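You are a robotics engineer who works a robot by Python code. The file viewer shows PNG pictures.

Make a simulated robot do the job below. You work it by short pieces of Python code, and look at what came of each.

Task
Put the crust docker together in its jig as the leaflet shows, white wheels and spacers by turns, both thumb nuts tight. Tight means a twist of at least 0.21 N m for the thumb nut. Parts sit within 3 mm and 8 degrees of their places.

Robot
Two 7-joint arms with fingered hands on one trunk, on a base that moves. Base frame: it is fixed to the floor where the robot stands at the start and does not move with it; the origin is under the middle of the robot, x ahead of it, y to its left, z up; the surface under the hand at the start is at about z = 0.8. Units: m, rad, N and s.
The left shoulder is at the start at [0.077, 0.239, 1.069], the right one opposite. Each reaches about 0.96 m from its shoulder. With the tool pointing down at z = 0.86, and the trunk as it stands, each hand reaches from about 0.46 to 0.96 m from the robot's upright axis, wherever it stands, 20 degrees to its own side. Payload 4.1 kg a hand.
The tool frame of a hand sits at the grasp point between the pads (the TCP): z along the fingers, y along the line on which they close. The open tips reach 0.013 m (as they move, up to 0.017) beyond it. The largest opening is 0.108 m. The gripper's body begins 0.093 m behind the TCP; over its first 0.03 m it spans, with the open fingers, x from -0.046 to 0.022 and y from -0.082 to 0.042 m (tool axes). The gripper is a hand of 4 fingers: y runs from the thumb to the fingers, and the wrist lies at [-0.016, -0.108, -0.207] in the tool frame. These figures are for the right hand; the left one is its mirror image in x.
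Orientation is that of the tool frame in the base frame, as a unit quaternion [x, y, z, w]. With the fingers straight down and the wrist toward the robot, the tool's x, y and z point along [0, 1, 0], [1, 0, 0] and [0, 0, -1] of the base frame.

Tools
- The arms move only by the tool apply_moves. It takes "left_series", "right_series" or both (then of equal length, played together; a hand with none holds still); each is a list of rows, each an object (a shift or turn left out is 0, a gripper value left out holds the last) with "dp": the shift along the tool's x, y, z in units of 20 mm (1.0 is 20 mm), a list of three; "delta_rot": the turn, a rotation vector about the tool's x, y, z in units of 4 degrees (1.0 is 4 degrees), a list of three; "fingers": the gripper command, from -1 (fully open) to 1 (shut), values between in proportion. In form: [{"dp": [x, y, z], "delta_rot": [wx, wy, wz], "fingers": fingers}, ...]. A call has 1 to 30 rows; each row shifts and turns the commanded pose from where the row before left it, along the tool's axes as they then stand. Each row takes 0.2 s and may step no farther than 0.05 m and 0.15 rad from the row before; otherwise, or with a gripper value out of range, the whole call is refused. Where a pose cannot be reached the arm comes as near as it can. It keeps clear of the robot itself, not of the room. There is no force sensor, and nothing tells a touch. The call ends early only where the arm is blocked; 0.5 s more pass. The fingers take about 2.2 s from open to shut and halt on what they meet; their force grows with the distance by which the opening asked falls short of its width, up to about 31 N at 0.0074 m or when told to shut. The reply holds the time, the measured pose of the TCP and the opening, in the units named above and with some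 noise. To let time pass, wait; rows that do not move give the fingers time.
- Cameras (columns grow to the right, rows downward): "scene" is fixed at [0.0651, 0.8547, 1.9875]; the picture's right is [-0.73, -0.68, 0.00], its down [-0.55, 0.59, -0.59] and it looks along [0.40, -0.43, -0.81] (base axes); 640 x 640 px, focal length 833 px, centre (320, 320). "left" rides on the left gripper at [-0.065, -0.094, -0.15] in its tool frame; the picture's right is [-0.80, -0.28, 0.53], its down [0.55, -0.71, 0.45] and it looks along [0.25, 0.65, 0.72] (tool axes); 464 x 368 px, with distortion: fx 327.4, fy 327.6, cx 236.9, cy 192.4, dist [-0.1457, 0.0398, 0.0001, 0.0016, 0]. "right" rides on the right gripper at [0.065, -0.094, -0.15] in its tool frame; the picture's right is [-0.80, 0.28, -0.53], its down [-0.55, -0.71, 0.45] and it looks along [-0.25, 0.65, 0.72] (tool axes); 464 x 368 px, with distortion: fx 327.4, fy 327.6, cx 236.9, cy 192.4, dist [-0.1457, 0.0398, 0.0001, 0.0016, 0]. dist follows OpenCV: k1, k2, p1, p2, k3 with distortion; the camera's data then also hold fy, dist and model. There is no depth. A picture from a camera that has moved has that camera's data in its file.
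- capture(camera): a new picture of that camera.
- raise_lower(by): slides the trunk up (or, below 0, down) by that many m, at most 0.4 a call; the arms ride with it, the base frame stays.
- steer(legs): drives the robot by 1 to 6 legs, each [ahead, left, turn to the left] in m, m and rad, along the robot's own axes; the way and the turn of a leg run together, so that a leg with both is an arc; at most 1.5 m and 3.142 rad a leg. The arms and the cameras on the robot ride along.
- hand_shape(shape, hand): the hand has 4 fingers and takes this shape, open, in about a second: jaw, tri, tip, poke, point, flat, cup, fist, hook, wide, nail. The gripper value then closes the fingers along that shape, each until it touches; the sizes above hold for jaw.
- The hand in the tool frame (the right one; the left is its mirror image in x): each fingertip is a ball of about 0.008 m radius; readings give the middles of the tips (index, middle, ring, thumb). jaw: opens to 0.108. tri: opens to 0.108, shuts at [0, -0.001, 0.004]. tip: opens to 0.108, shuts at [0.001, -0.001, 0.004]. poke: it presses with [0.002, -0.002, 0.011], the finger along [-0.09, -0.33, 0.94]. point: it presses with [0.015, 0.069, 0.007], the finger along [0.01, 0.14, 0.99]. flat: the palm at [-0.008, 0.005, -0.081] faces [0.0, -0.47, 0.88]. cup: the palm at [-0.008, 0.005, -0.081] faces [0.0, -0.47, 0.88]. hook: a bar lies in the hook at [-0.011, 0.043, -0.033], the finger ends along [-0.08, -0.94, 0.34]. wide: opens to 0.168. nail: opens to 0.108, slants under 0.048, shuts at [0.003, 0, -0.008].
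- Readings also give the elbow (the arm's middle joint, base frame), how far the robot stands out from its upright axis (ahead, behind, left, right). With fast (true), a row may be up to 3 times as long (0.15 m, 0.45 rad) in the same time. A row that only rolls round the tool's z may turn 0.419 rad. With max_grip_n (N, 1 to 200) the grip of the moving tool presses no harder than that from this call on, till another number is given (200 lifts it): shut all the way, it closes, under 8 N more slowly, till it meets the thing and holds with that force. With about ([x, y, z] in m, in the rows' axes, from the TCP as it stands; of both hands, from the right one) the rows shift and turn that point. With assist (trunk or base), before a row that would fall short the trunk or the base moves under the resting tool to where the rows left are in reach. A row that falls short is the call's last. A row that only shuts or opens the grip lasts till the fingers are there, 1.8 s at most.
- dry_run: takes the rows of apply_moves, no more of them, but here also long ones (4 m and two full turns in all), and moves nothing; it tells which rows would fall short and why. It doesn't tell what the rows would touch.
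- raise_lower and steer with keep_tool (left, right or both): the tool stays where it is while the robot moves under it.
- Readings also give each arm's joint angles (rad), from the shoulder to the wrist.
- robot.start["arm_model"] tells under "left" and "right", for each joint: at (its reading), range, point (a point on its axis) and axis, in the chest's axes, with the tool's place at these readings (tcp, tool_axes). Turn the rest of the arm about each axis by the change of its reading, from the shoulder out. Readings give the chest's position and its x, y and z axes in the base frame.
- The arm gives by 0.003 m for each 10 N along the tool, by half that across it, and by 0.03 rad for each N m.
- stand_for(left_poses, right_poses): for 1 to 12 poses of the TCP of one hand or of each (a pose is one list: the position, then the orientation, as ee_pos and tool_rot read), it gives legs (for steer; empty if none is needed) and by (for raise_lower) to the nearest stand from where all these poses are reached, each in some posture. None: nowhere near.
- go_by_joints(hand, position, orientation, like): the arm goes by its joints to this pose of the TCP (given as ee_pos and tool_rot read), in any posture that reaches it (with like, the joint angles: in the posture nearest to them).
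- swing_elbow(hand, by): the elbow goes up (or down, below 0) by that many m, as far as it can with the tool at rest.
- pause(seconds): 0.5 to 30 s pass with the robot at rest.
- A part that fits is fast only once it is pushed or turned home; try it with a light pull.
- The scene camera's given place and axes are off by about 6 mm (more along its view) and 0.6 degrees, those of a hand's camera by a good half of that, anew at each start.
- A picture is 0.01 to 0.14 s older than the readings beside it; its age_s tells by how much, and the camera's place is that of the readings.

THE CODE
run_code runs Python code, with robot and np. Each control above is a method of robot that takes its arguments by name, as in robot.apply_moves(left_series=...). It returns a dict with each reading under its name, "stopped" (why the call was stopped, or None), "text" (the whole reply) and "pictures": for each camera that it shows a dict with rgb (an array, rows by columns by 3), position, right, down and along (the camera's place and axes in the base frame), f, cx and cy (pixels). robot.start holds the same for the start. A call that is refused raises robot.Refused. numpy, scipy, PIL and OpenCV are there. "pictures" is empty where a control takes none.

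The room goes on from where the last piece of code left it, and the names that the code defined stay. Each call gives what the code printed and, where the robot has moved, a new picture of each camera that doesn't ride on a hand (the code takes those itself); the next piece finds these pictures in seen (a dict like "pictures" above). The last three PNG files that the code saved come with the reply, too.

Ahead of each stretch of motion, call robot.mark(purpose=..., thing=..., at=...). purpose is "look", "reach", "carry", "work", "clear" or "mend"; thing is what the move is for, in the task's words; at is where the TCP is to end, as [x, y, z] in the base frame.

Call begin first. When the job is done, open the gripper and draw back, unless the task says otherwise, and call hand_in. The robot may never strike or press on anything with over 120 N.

Request:
begin()

```text
The code runs in /workdir/runs/start0.
clock: 0.0
left_ee_pos: [0.5037, 0.4882, 1.1344]
left_tool_rot: [0.707, 0.707, -0.001, -0.001]
left_finger_gap: 0.1077
left_shape: jaw
left_fingertips: [[-0.0091, 0.0608, 0.0047], [0.0096, 0.0621, 0.0039], [0.0279, 0.0617, 0.0002], [0.0068, -0.0606, 0.0017]]
left_joint angles: [0.314, 1.782, 0.318, 2.028, 1.695, -1.473, 0.602]
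left_elbow: [0.1115, 0.6075, 1.1666]
right_ee_pos: [0.6181, -0.0316, 1.0561]
right_tool_rot: [0.707, 0.707, -0.002, 0.0]
right_finger_gap: 0.1078
right_shape: jaw
right_fingertips: [[0.0091, 0.0611, 0.0034], [-0.0104, 0.0614, 0.0041], [-0.0283, 0.0616, -0.0001], [-0.0074, -0.0605, 0.0021]]
right_joint angles: [1.731, 0.812, -1.086, 1.644, -1.873, 1.6, -1.965]
right_elbow: [0.4322, -0.3668, 1.2087]
trunk travel left (down, up): [-0.575, 0.365]
robot x, y, heading: [-0.0021, 0.0002, 0.005]
stands out: [0.702, 0.289, 0.687, 0.436]
chest position: [0.0042, 0.0024, 1.0685]
chest axes: [[1.0, 0.0, -0.0035], [0.0, 1.0, -0.0016], [0.0035, 0.0016, 1.0]]
at 0 s; pictures: scene
```

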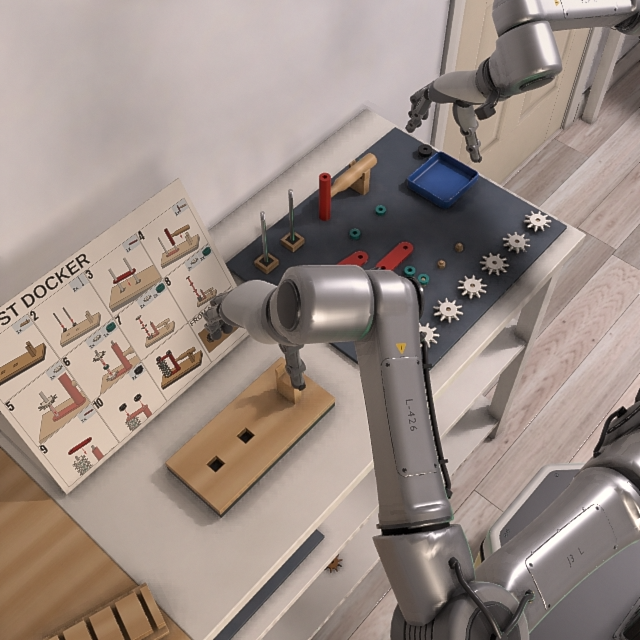

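```python
from PIL import Image
import cv2, json
print(robot.start.keys())
for k,v in robot.start.items():
    if k not in('pictures','text'): print(k, v)
def save(p,name,scale=1,crop=None):
    im=Image.fromarray(p['rgb'])
    if crop: im=im.crop(crop)
    if scale!=1: im=im.resize((int(im.width*scale),int(im.height*scale)),Image.LANCZOS)
    im.save(name)
P={}
for c in ['scene','left','right']:
    r=robot.capture(camera=c)
    P[c]=r['pictures'][c]
    print({k:v for k,v in P[c].items() if k!='rgb'})
save(P['scene'],'s.png',2)
save(P['left'],'l.png',2)
save(P['right'],'r.png',2)
```

```text
dict_keys(['stopped', 'text', 'clock', 'left_ee_pos', 'left_tool_rot', 'left_finger_gap', 'left_shape', 'left_fingertips', 'left_joint angles', 'left_elbow', 'right_ee_pos', 'right_tool_rot', 'right_finger_gap', 'right_shape', 'right_fingertips', 'right_joint angles', 'right_elbow', 'trunk travel left (down, up)', 'robot x, y, heading', 'stands out', 'chest position', 'chest axes', 'pictures', 'arm_model'])
stopped None
clock 0.0
left_ee_pos [0.5037, 0.4882, 1.1344]
left_tool_rot [0.707, 0.707, -0.001, -0.001]
left_finger_gap 0.1077
left_shape jaw
left_fingertips [[-0.0091, 0.0608, 0.0047], [0.0096, 0.0621, 0.0039], [0.0279, 0.0617, 0.0002], [0.0068, -0.0606, 0.0017]]
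left_joint angles [0.314, 1.782, 0.318, 2.028, 1.695, -1.473, 0.602]
left_elbow [0.1115, 0.6075, 1.1666]
right_ee_pos [0.6181, -0.0316, 1.0561]
right_tool_rot [0.707, 0.707, -0.002, 0.0]
right_finger_gap 0.1078
right_shape jaw
right_fingertips [[0.0091, 0.0611, 0.0034], [-0.0104, 0.0614, 0.0041], [-0.0283, 0.0616, -0.0001], [-0.0074, -0.0605, 0.0021]]
right_joint angles [1.731, 0.812, -1.086, 1.644, -1.873, 1.6, -1.965]
right_elbow [0.4322, -0.3668, 1.2087]
trunk travel left (down, up) [-0.575, 0.365]
robot x, y, heading [-0.0021, 0.0002, 0.005]
stands out [0.702, 0.289, 0.687, 0.436]
chest position [0.0042, 0.0024, 1.0685]
chest axes [[1.0, 0.0, -0.0035], [0.0, 1.0, -0.0016], [0.0035, 0.0016, 1.0]]
arm_model {'left': {'at': [0.31346, 1.78181, 0.31765, 2.02755, 1.69454, -1.47393, 0.60144], 'range': [[-1.15192, 2.96706], [-0.40143, 2.56563], [-2.56563, 2.56563], [0.03491, 2.51327], [-2.86234, 2.86234], [-2.00713, 2.00713], [-3.00197, 3.00197]], 'point': [[0.0662, 0.164, 0.0008], [0.0729, 0.2372, 0.002], [0.076, 0.3494, 0.0267], [0.1085, 0.6063, 0.1025], [0.1956, 0.5723, 0.1609], [0.3846, 0.4995, 0.2776], [0.418, 0.4996, 0.2339]], 'axis': [[0.0011, -0.9549, -0.297], [0.9502, -0.0916, 0.2978], [-0.0266, -0.9762, -0.2153], [0.5917, 0.1582, -0.7905], [-0.7113, 0.5638, -0.4197], [-0.4494, -0.8239, -0.3452], [-0.6067, -0.0022, 0.7949]], 'slides': [False, False, False, False, False, False, False], 'tcp': [0.4941, 0.4838, 0.0712], 'tool_axes': [[-0.0005, 1.0, 0.0024], [1.0, 0.0005, 0.0061], [0.0061, 0.0024, -1.0]]}, 'right': {'at': [1.73102, 0.81175, -1.08559, 1.64497, -1.87239, 1.60082, -1.96594], 'range': [[-1.15192, 2.96706], [-0.40143, 2.56563], [-2.56563, 2.56563], [0.03491, 2.51327], [-2.86234, 2.86234], [-2.00713, 2.00713], [-3.00197, 3.00197]], 'point': [[0.0662, -0.1674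, 0.0003], [0.0876, -0.2335, 0.0243], [0.1864, -0.2826, 0.0565], [0.4279, -0.369, 0.1404], [0.4861, -0.2829, 0.1772], [0.5029, -0.0508, 0.199], [0.5362, -0.0507, 0.1552]], 'axis': [[-0.001, -0.9558, 0.294], [0.1628, -0.2902, -0.943], [0.8597, -0.4272, 0.28], [-0.3699, -0.1427, 0.9181], [0.2876, 0.922, 0.2592], [-0.7337, 0.3861, -0.5591], [0.6067, 0.0017, -0.7949]], 'slides': [False, False, False, False, False, False, False], 'tcp': [0.6124, -0.0341, -0.0073], 'tool_axes': [[0.0, 1.0, 0.0021], [1.0, 0.0, 0.0061], [0.0061, 0.0021, -1.0]]}}
{'position': array([0.0651, 0.8547, 1.9875]), 'right': array([-0.7287, -0.6848,  0.    ]), 'down': array([-0.5532,  0.5887, -0.5894]), 'along': array([ 0.4036, -0.4295, -0.8078]), 'f': 833.2, 'cx': 320.0, 'cy': 320.0, 'age_s': 0.047}
{'position': array([0.4092, 0.4221, 1.2852]), 'right': array([-0.2828, -0.7982, -0.5319]), 'down': array([-0.7066,  0.5484, -0.4473]), 'along': array([ 0.6487,  0.2493, -0.7191]), 'f': 327.4, 'cx': 236.9, 'cy': 192.4, 'fy': 327.6, 'dist': array([-1.457e-01,  3.980e-02,  1.000e-04,  1.600e-03,  0.000e+00]), 'model': 'radial', 'age_s': 0.037}
{'position': array([0.5265, 0.0353, 1.2057]), 'right': array([ 0.2822, -0.798 ,  0.5325]), 'down': array([-0.7067, -0.5482, -0.4472]), 'along': array([ 0.6487, -0.2502, -0.7187]), 'f': 327.4, 'cx': 236.9, 'cy': 192.4, 'fy': 327.6, 'dist': array([-1.457e-01,  3.980e-02,  1.000e-04,  1.600e-03,  0.000e+00]), 'model': 'radial', 'age_s': 0.03}
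at 0 s; pictures: s.png, l.png, r.png
```

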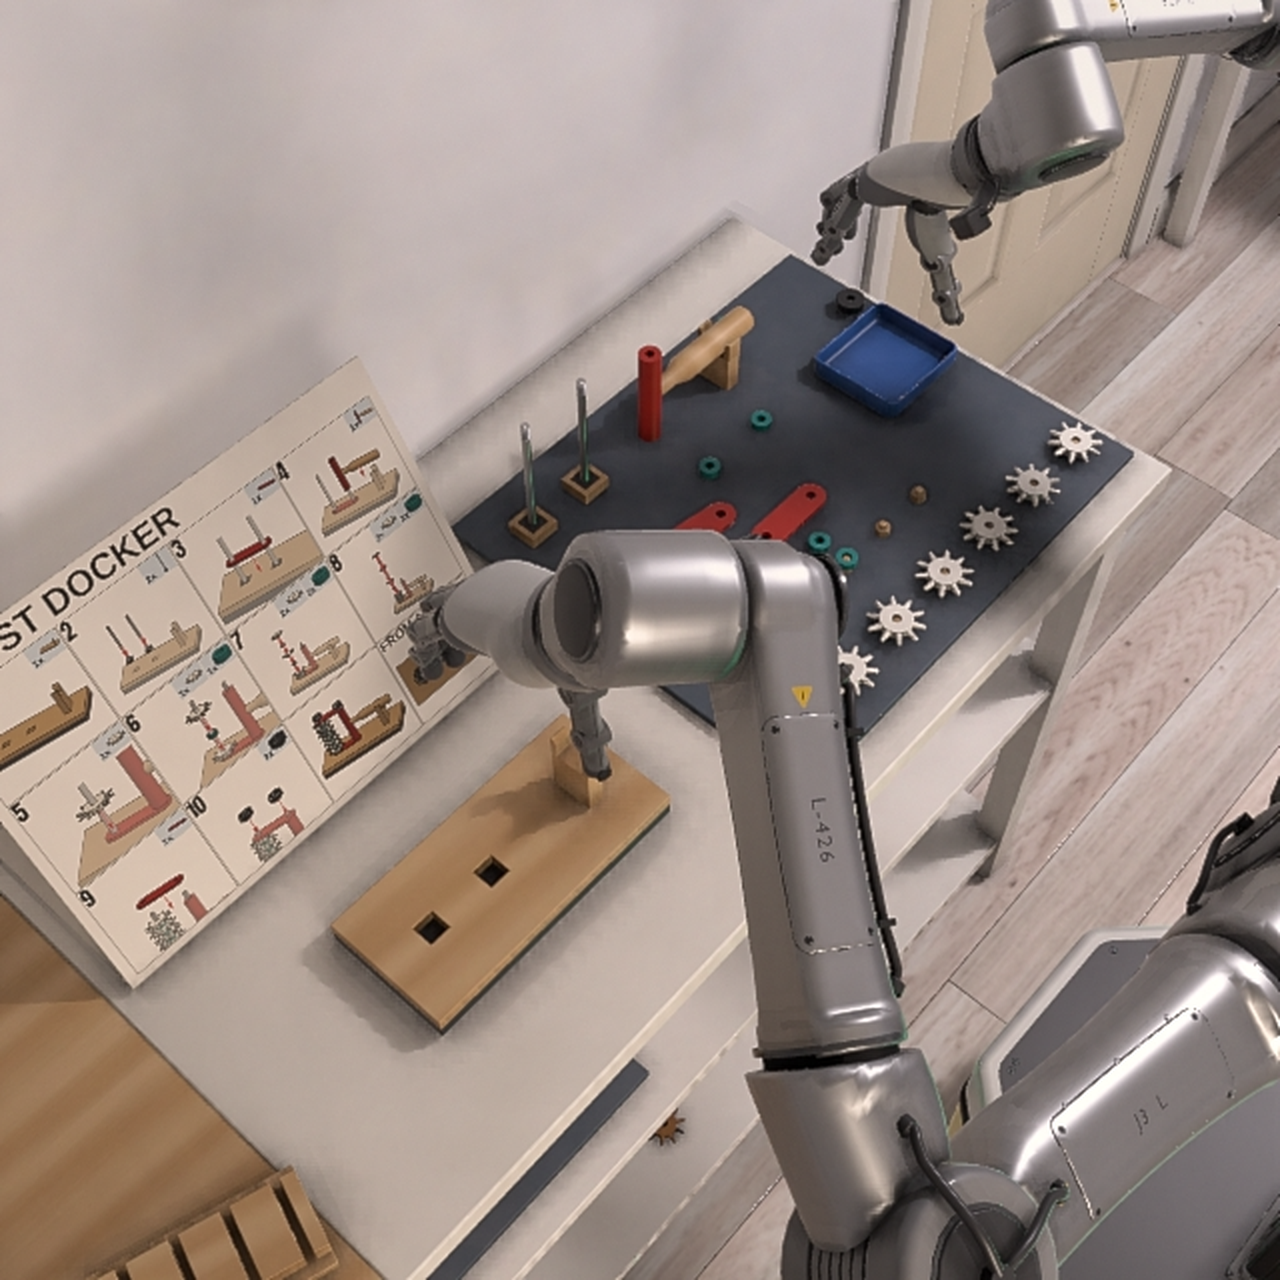

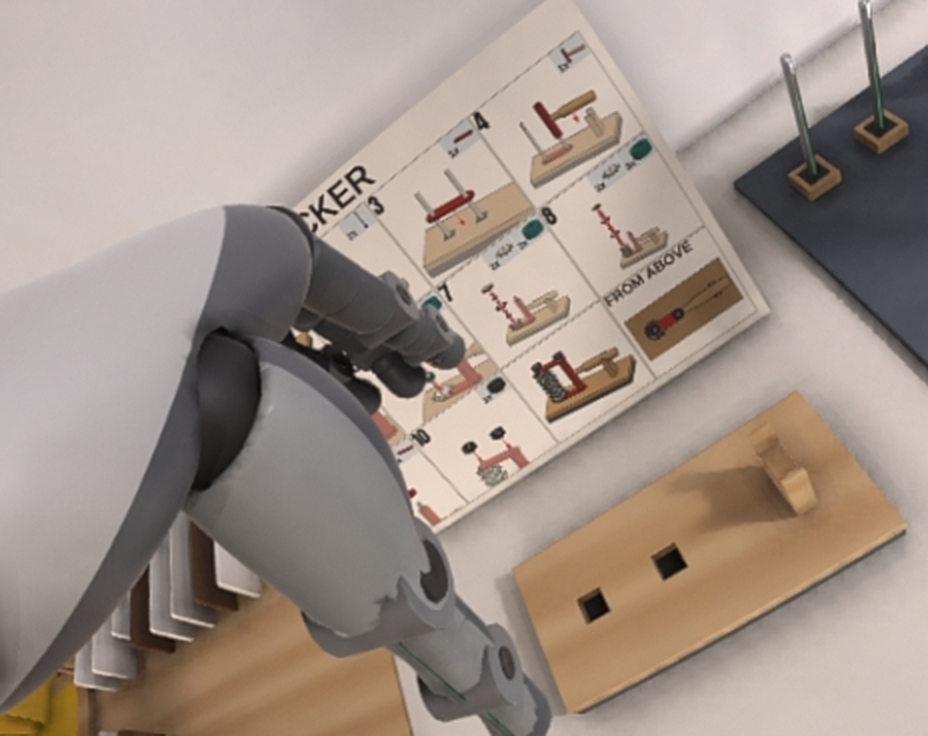

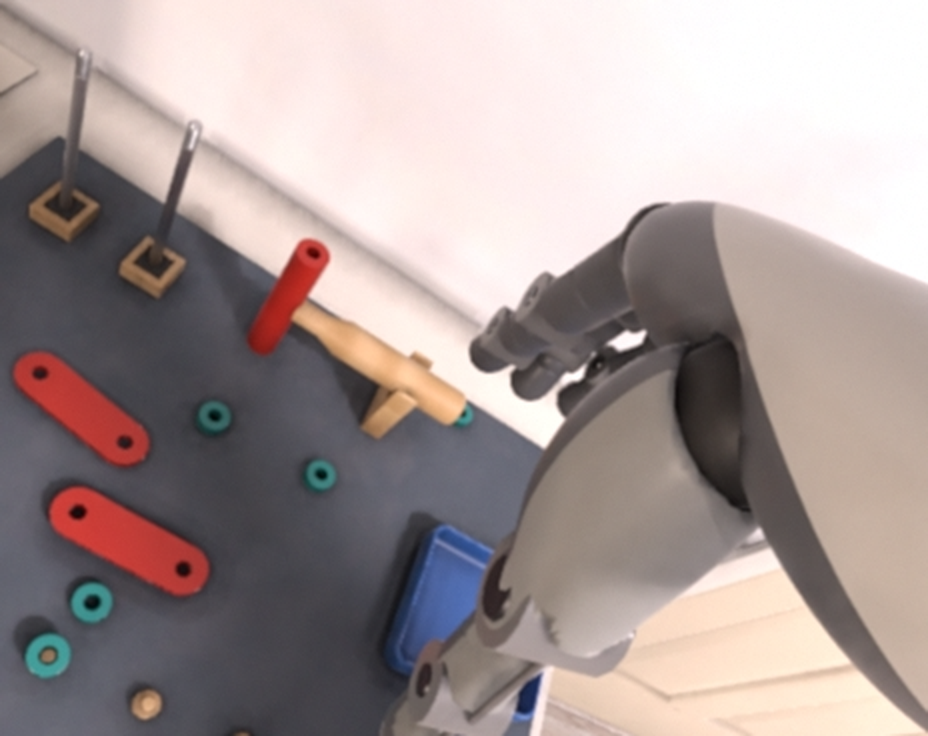

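```python
def avg(c,n=8):
    acc=[]
    for i in range(n):
        p=robot.capture(camera=c)['pictures'][c]
        acc.append(p['rgb'].astype(np.float32))
    p=dict(p); p['rgb']=np.clip(np.mean(acc,0)+.5,0,255).astype(np.uint8)
    return p
S0=avg('scene'); L0=avg('left'); R0=avg('right')
def ray(p,u,v):
    if 'dist' in p:
        K=np.array([[p['f'],0,p['cx']],[0,p['fy'],p['cy']],[0,0,1]])
        xy=cv2.undistortPointsIter(np.array([[[u,v]]],float),K,np.array(p['dist']),None,None,(3,50,1e-9))[0,0]
    else: xy=[(u-p['cx'])/p['f'],(v-p['cy'])/p['f']]
    d=xy[0]*np.array(p['right'])+xy[1]*np.array(p['down'])+np.array(p['along'])
    return np.array(p['position']),d/np.linalg.norm(d)
def proj(p,X):
    X=np.asarray(X,float); d=X-np.array(p['position'])
    z=d@np.array(p['along']); x=d@np.array(p['right'])/z; y=d@np.array(p['down'])/z
    if 'dist' in p:
        k1,k2,p1,p2,k3=p['dist']; r2=x*x+y*y; s=1+k1*r2+k2*r2*r2+k3*r2**3
        x,y=x*s+2*p1*x*y+p2*(r2+2*x*x), y*s+p1*(r2+2*y*y)+2*p2*x*y
    return np.stack([p['f']*x+p['cx'],p.get('fy',p['f'])*y+p['cy']],-1)
def onz(p,u,v,z):
    o,d=ray(p,u,v); return o+d*(z-o[2])/d[2]
def tri(*obs):
    A=np.zeros((3,3));b=np.zeros(3);rs=[]
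    for p,u,v in obs:
        o,d=ray(p,u,v);M=np.eye(3)-np.outer(d,d);A+=M;b+=M@o;rs.append((o,M))
    X=np.linalg.solve(A,b)
    return X,[round(float(np.linalg.norm(M@(X-o))),4) for o,M in rs]
def warp(p,O,U,V,w,h):
    a,b=np.meshgrid(np.linspace(0,1,w),np.linspace(0,1,h))
    X=np.asarray(O)+a[...,None]*np.asarray(U)+b[...,None]*np.asarray(V)
    uv=proj(p,X).astype(np.float32)
    return cv2.remap(p['rgb'],uv[...,0],uv[...,1],cv2.INTER_LANCZOS4)
TR,e=tri((S0,178.5,178.5),(L0,280,-8)); print(TR,e)
BL=onz(S0,66,492,0.8); BR=onz(L0,384,156,0.8); print(BL,BR)
print(tri((S0,166,465),(L0,257,285)),tri((S0,220,511),(L0,285,355)),tri((S0,335,400),(L0,453,262)))
U=BR-BL; V=BR-TR
Image.fromarray(warp(S0,TR-U*1.05-V*0.05,U*1.1,V*1.1,1600,1200)).save('a.png')
Image.fromarray(warp(L0,TR-U*1.05-V*0.05,U*1.1,V*1.1,1600,1200)).save('b.png')
```

```text
[0.86528687 0.32590442 1.07300308] [0.0045, 0.0045]
[0.7186532  0.72794544 0.8       ] [0.72709113 0.32507158 0.8       ]
(array([0.62392413, 0.60196861, 0.84065685]), [0.0018, 0.0018]) (array([0.5099465 , 0.59735972, 0.84303001]), [0.0026, 0.0026]) (array([0.50870935, 0.35320637, 0.85933542]), [0.0035, 0.0035])
at 0 s; pictures: a.png, b.png
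```

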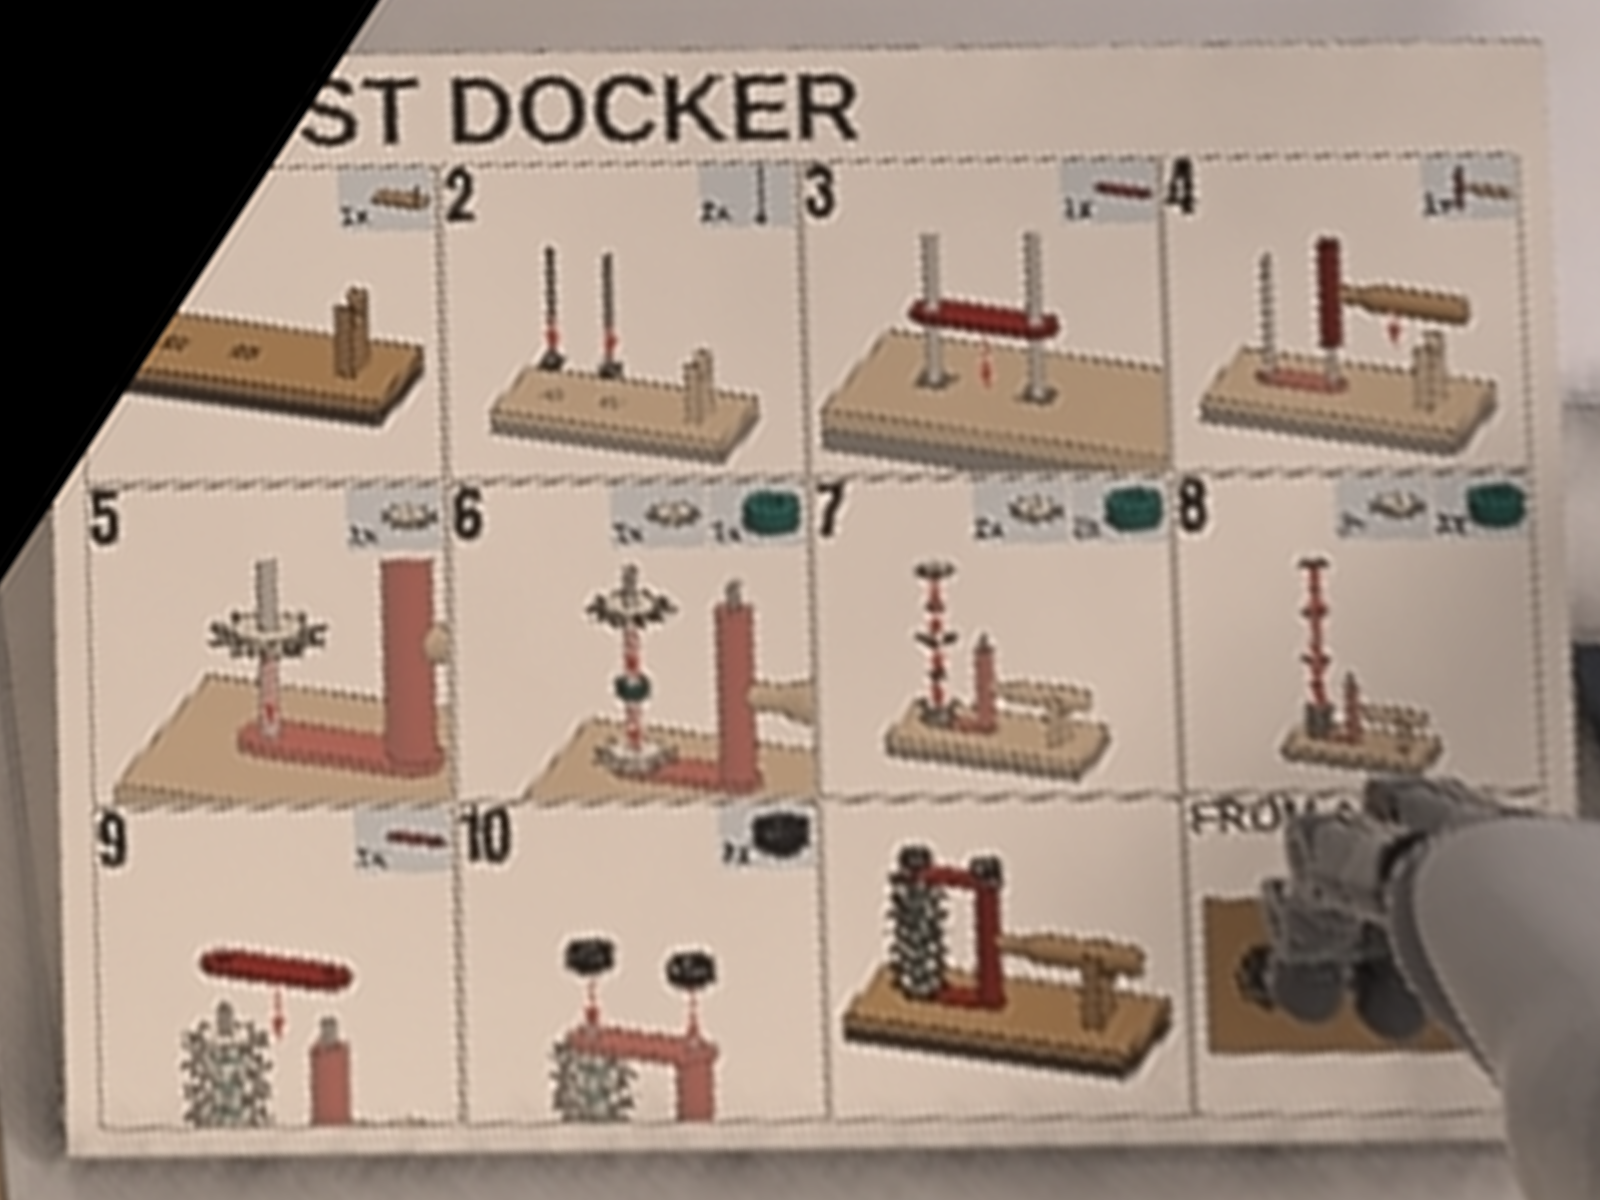

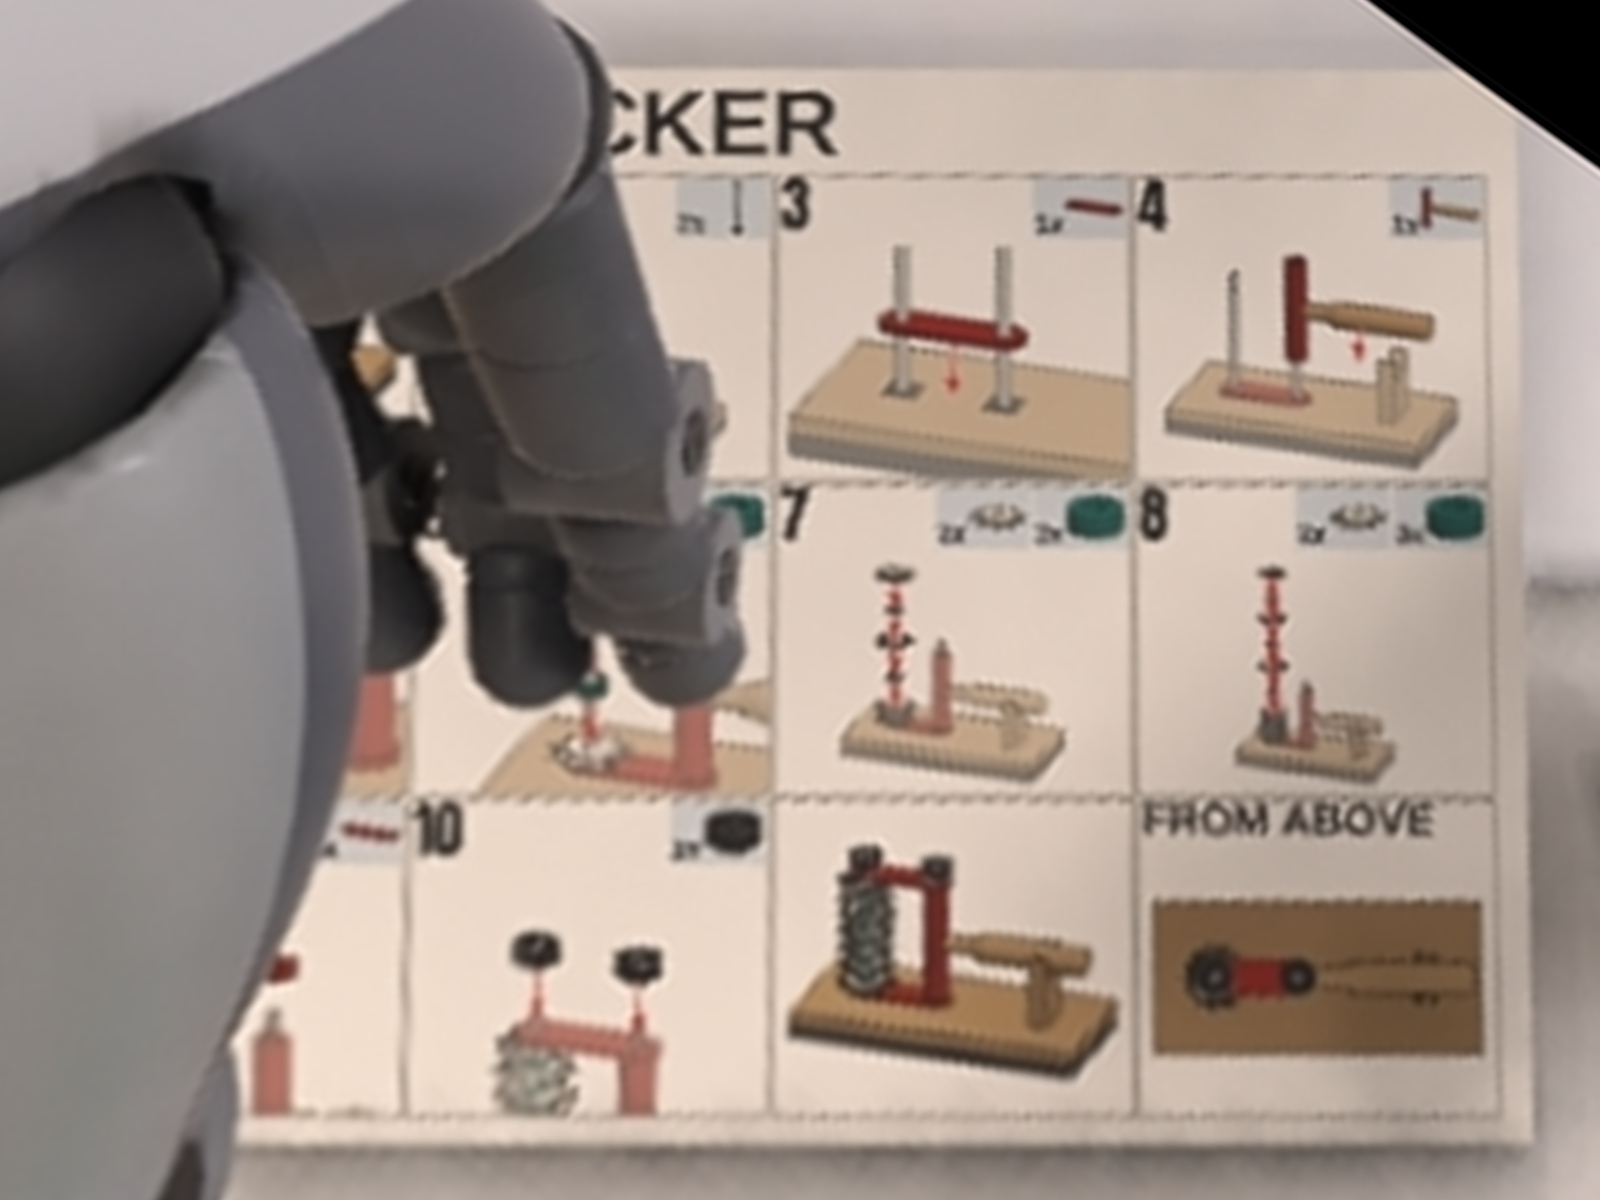

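```python
save(S0,'a.png',5,(220,110,590,380))
save(R0,'b.png',4,(0,0,330,368))
a=warp(L0,TR-U*0.56+V*0.37,U*0.56,V*0.33,1600,700); b=warp(S0,TR-U*0.56+V*0.37,U*0.56,V*0.33,1600,700)
Image.fromarray(np.vstack([a,b])).save('c.png')
```

```text
at 0 s; pictures: a.png, b.png, c.png
```

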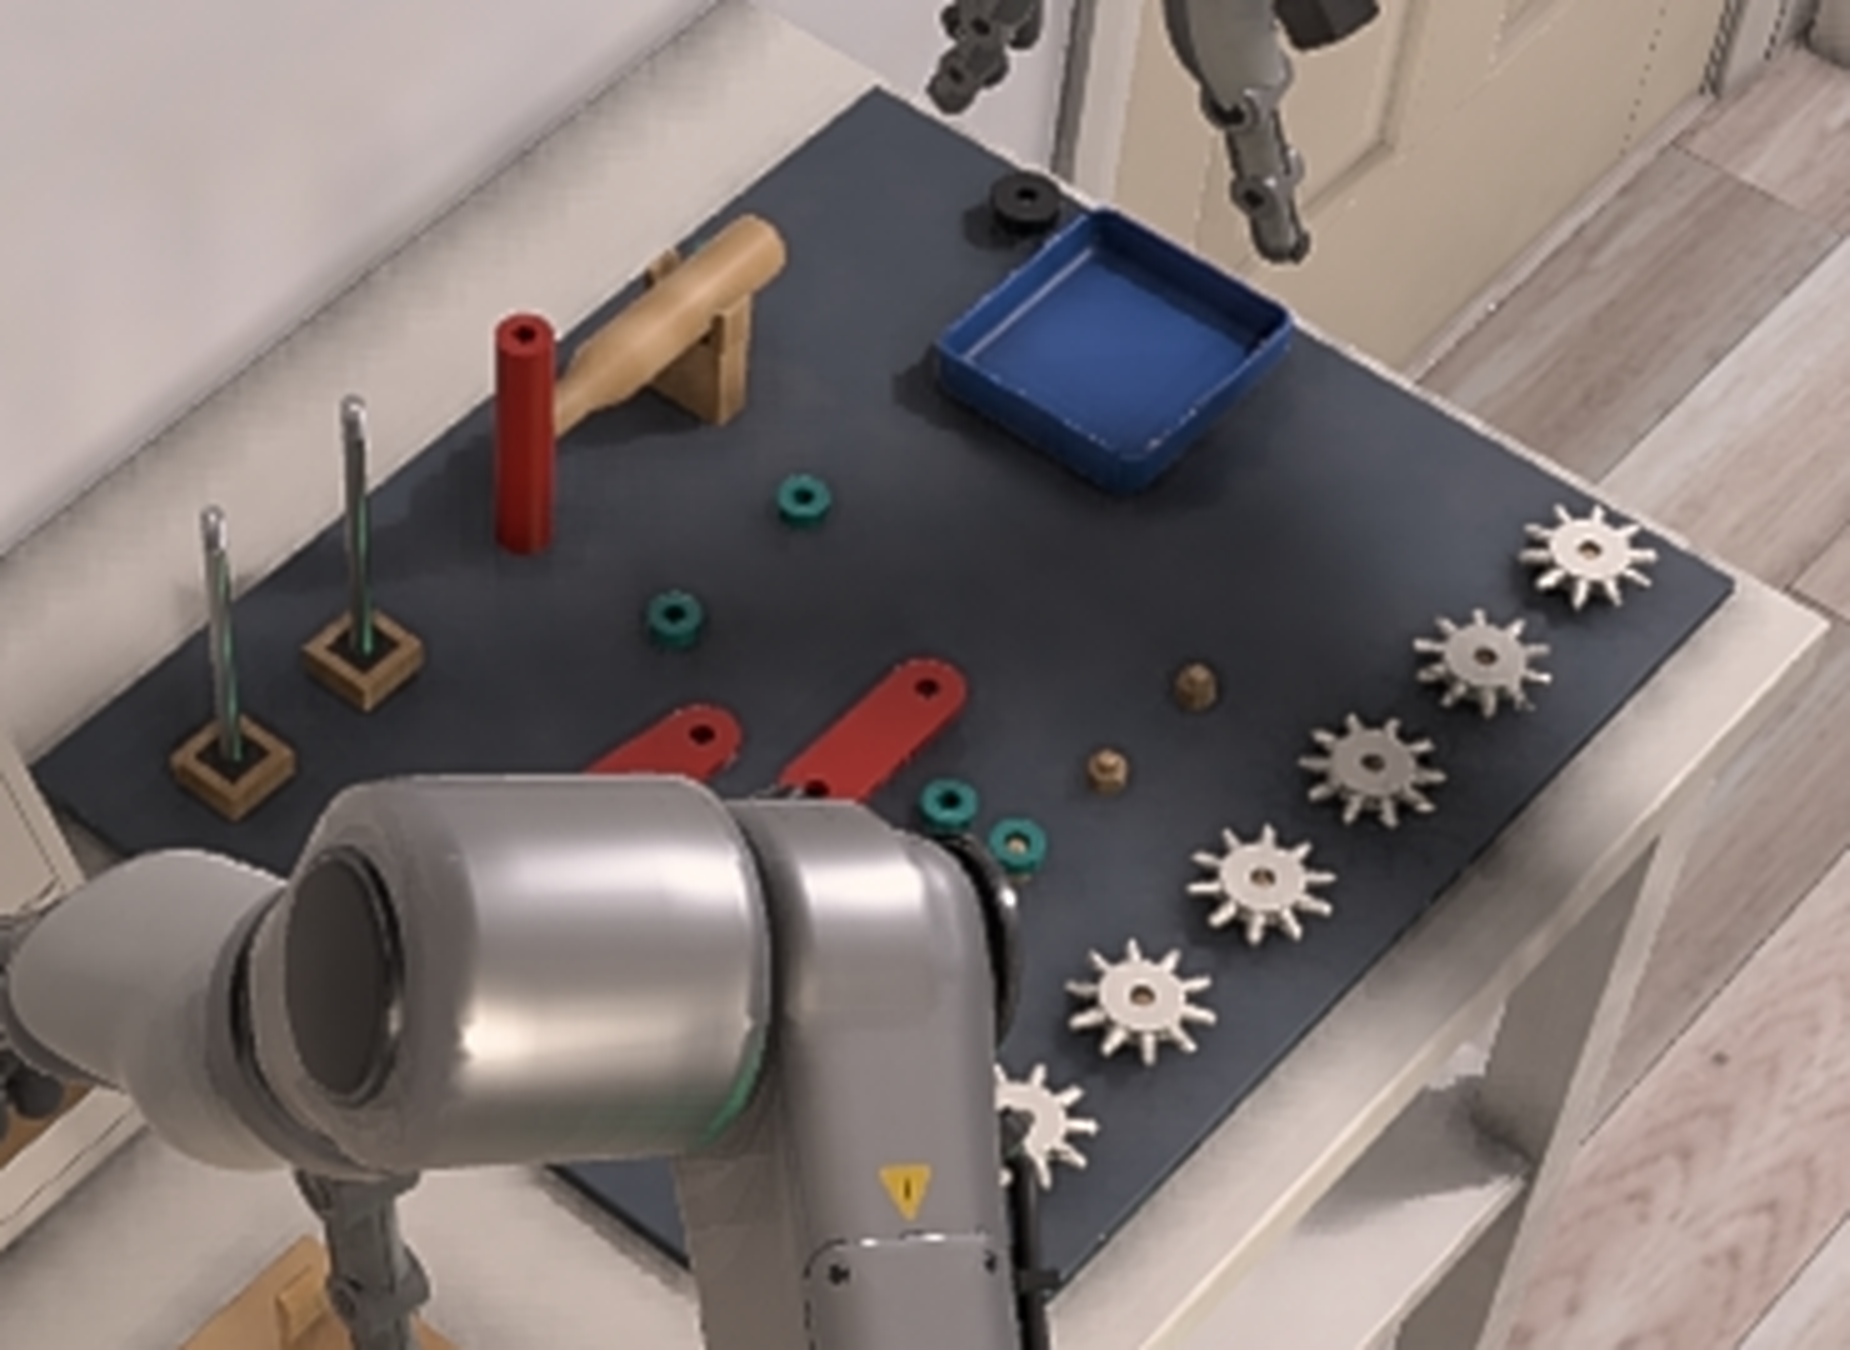

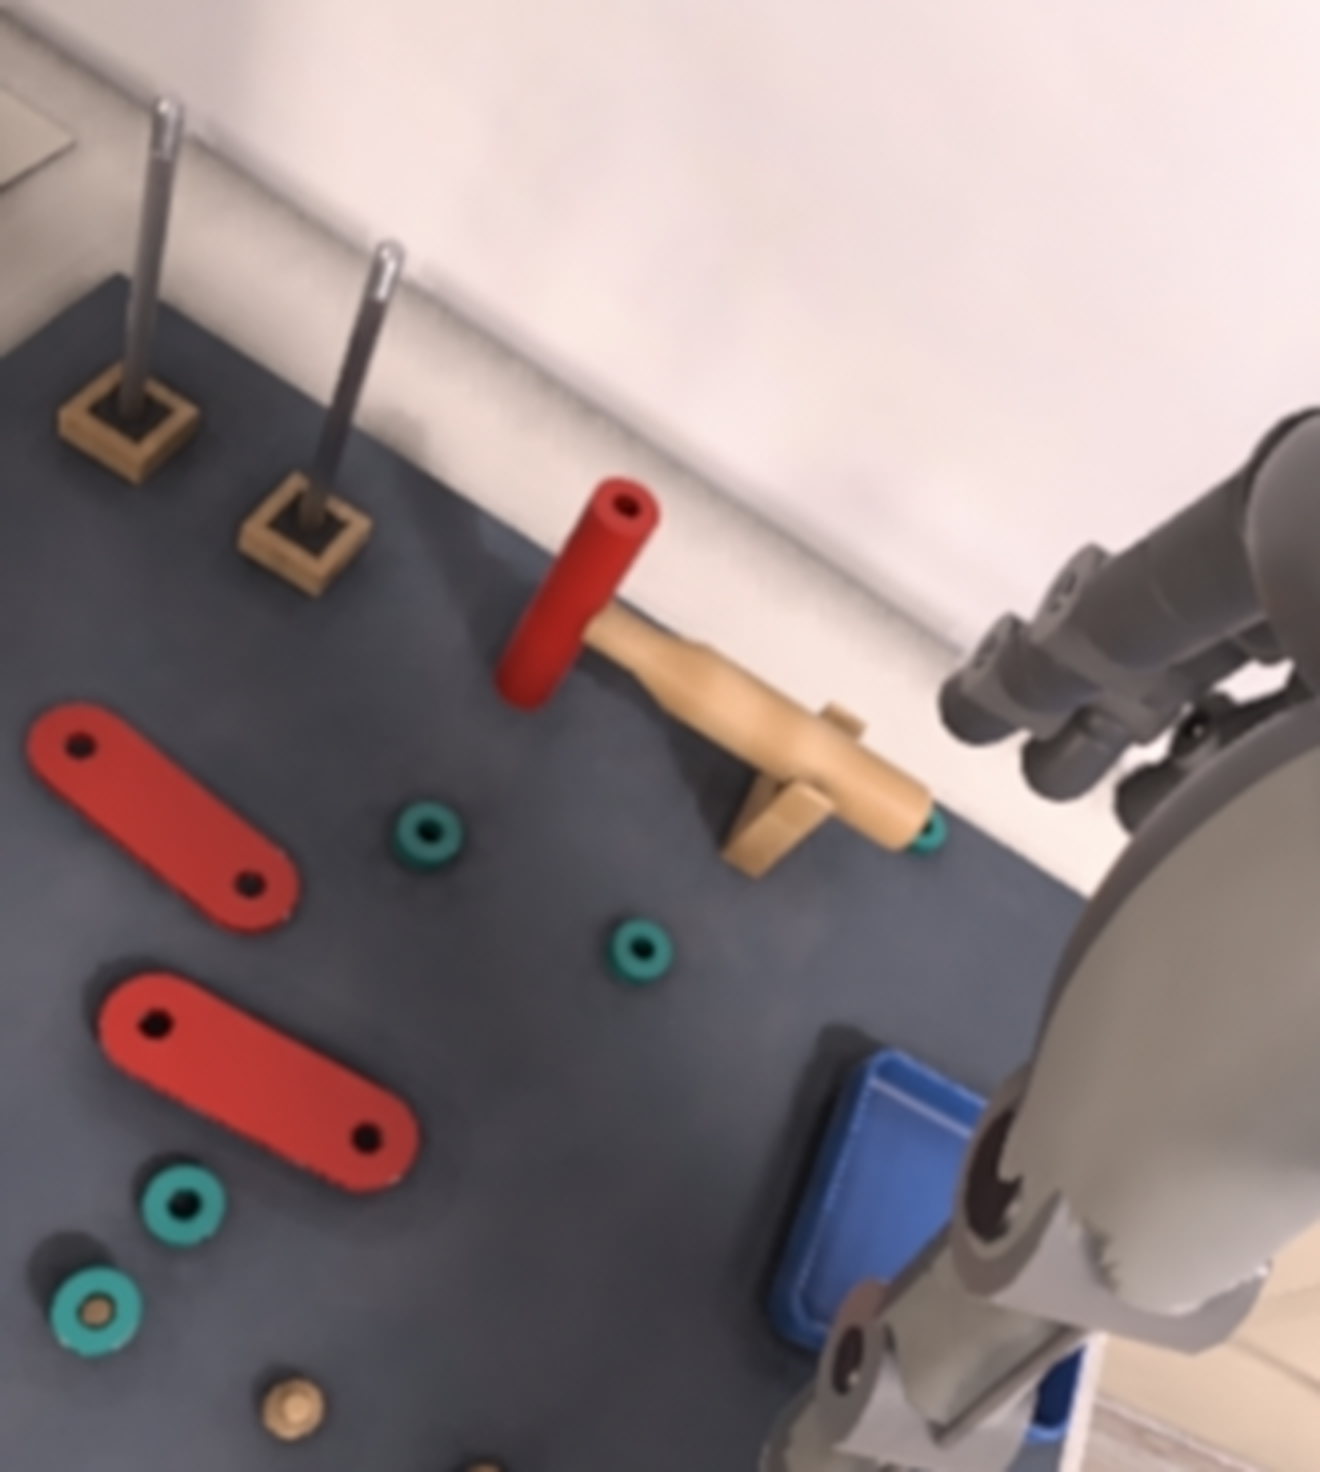

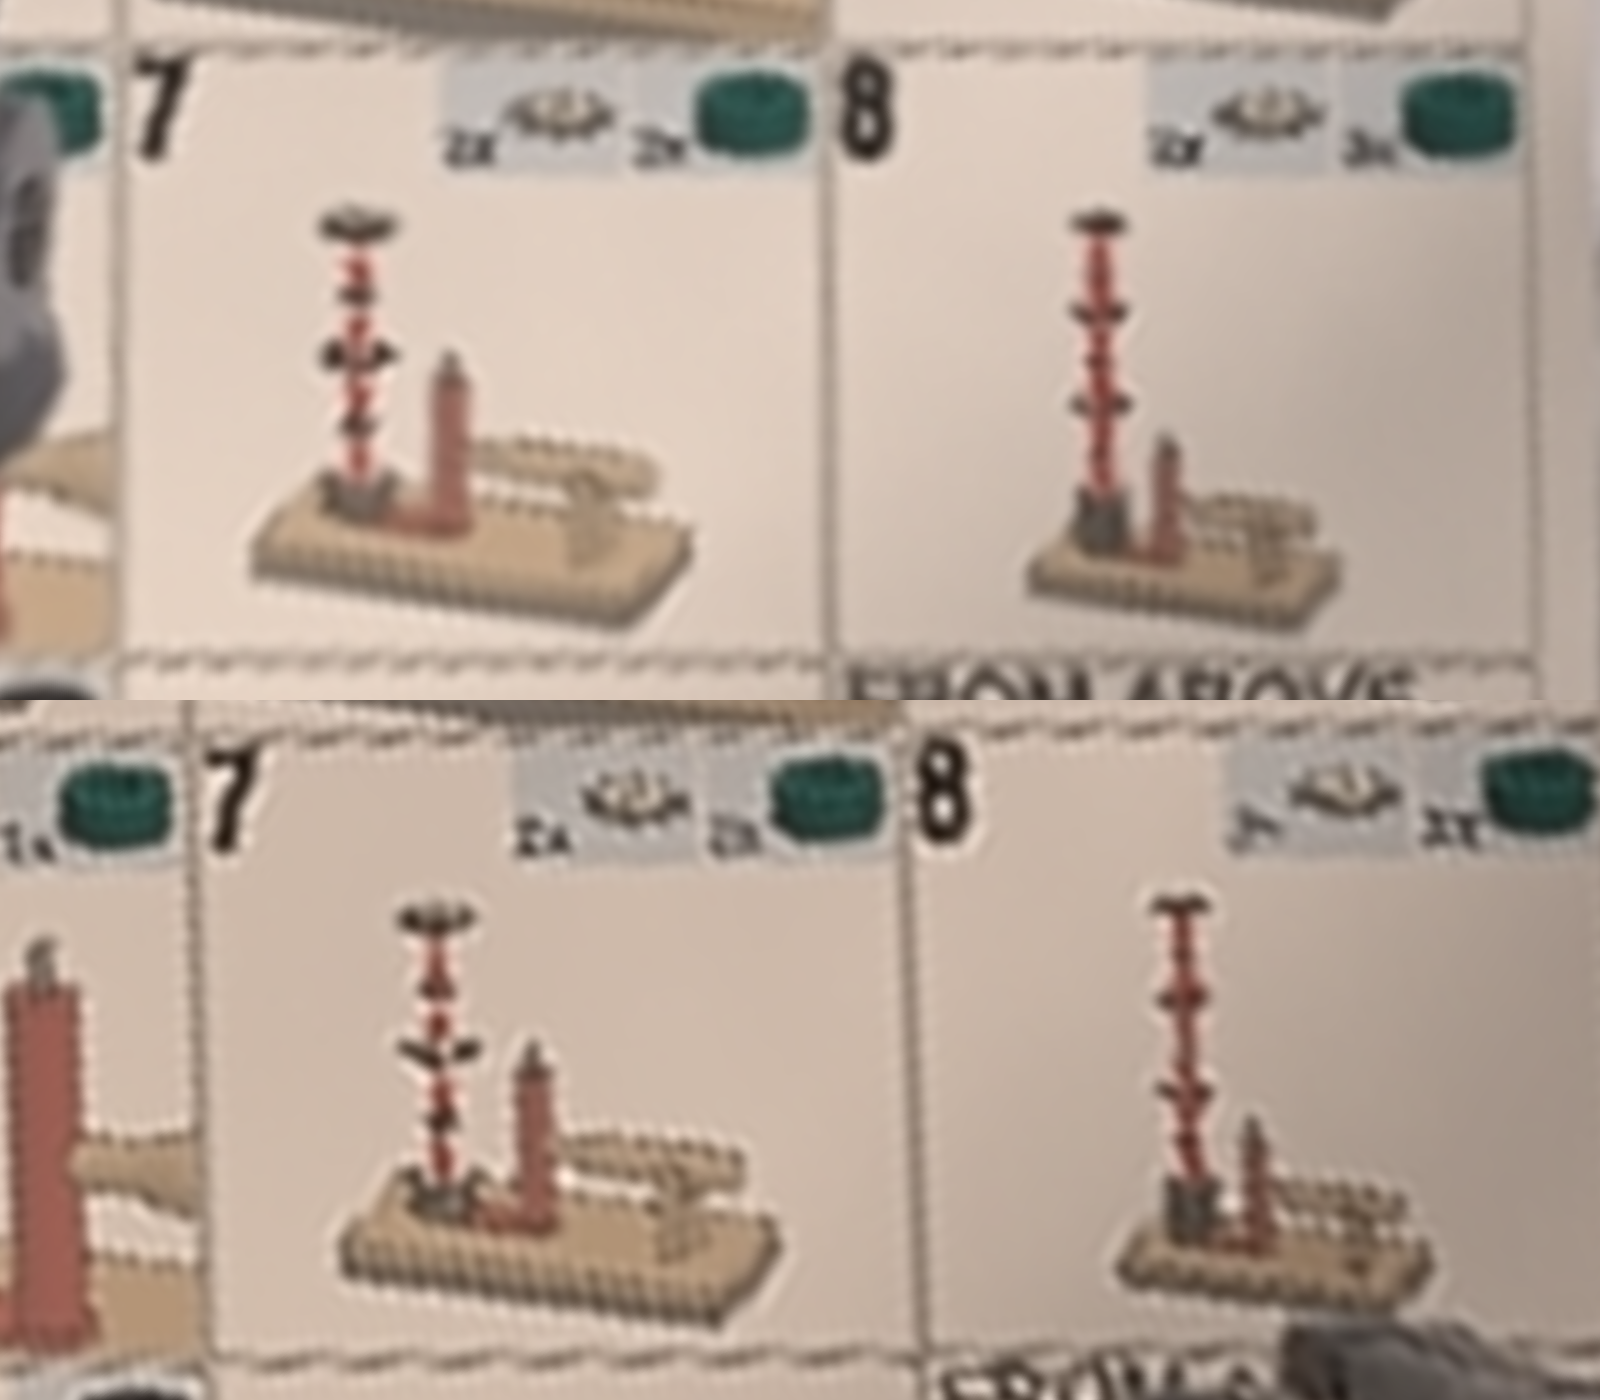

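```python
np.set_printoptions(precision=4,suppress=True,linewidth=150)
def s5(x,y): return (S0,220+x/5-.5,110+y/5-.5)
def r4(x,y): return (R0,x/4-.5,y/4-.5)
def l2(x,y): return (L0,x/2-.5,y/2-.5)
def s2(x,y): return (S0,x/2-.5,y/2-.5)
pts={'boltA top':[s5(211,515),r4(168,105),l2(786,57)],'boltB top':[s5(352,403),r4(389,250)],
'boltA base':[s5(234,757),r4(130,412),l2(815,177)],'boltB base':[s5(365,652),r4(313,524),l2(881,131)],
'tube top':[s5(524,333),r4(626,505)],'sp1':[s5(674,612),r4(429,831)],'sp2':[s5(803,496),r4(642,948)],
'sp3':[s5(949,799),r4(184,1204)],'sp4':[s5(1017,842),r4(97,1308)],'L1r':[s5(702,734),r4(250,884)],
'L2r':[s5(927,687),r4(367,1138)],'L2l':[s5(816,791),r4(156,1023)],'matc':[s5(30,772),r4(120,272),l2(735,185)],'peg':[s5(1108,765),r4(298,1404)]}
for k,v in pts.items():
    print(k,*tri(*v))
    if len(v)==3: print('    LR',*tri(*v[1:]),' SR',*tri(*v[:2]))
for k,xy in {'w1':(1588,548),'w2':(1484,656),'w3':(1372,762),'w4':(1262,877),'w5':(1141,995),'w6':(1020,1120),'nut':(1025,195),'peg2':(1196,680)}.items():
    print(k,onz(*s5(*xy),0.825))
for k,xy in {'h1':(431,928),'h2':(491,871)}.items(): print(k,onz(*s2(*xy),0.83))
for k,xy in {'h1':(594,606),'h2':(670,562)}.items(): print(k,onz(*l2(*xy),0.83))
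Image.fromarray(warp(S0,[0.9,0.75,0.81],[0,-1.0,0],[-0.6,0,0],1667,1000)).save('a.png')
```

```text
boltA top [0.8011 0.2168 0.9531] [0.0085, 0.0068, 0.0051]
    LR [0.8024 0.2202 0.9476] [0.0037, 0.0037]  SR [0.7981 0.2139 0.9561] [0.007, 0.007]
boltB top [0.7992 0.1452 0.9578] [0.007, 0.007]
boltA base [0.7996 0.2169 0.8278] [0.0087, 0.0053, 0.0069]
    LR [0.8033 0.2205 0.818 ] [0.0026, 0.0026]  SR [0.7962 0.2133 0.8334] [0.0058, 0.0058]
boltB base [0.8033 0.1471 0.8253] [0.0086, 0.0037, 0.0072]
    LR [0.8081 0.1498 0.815 ] [0.0016, 0.0016]  SR [0.7986 0.1444 0.8333] [0.0045, 0.0045]
tube top [0.8001 0.0574 0.9282] [0.0069, 0.0069]
sp1 [0.7247 0.0549 0.8387] [0.0054, 0.0054]
sp2 [ 0.7261 -0.0187  0.8435] [0.005, 0.005]
sp3 [0.5961 0.0534 0.8402] [0.0028, 0.0028]
sp4 [0.5644 0.0564 0.8462] [0.0018, 0.0018]
L1r [0.6816 0.088  0.834 ] [0.0045, 0.0045]
L2r [0.6316 0.0234 0.8471] [0.0033, 0.0033]
L2l [0.6315 0.0846 0.8418] [0.0034, 0.0034]
matc [0.8563 0.2661 0.8163] [0.0084, 0.0053, 0.0065]
    LR [0.8606 0.2701 0.8068] [0.0025, 0.0025]  SR [0.8535 0.2623 0.8204] [0.0058, 0.0058]
peg [0.5656 0.0043 0.8428] [0.0008, 0.0008]
w1 [ 0.5082 -0.2175  0.825 ]
w2 [ 0.5052 -0.1457  0.825 ]
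w3 [ 0.5049 -0.0755  0.825 ]
w4 [ 0.5017 -0.0052  0.825 ]
w5 [0.5006 0.0659 0.825 ]
w6 [0.4976 0.1364 0.825 ]
nut [ 0.7866 -0.2233  0.825 ]
peg2 [ 0.5759 -0.0631  0.825 ]
h1 [0.5745 0.5469 0.83  ]
h2 [0.5765 0.4816 0.83  ]
h1 [0.575  0.5577 0.83  ]
h2 [0.5761 0.4933 0.83  ]
at 0 s; pictures: a.png
```

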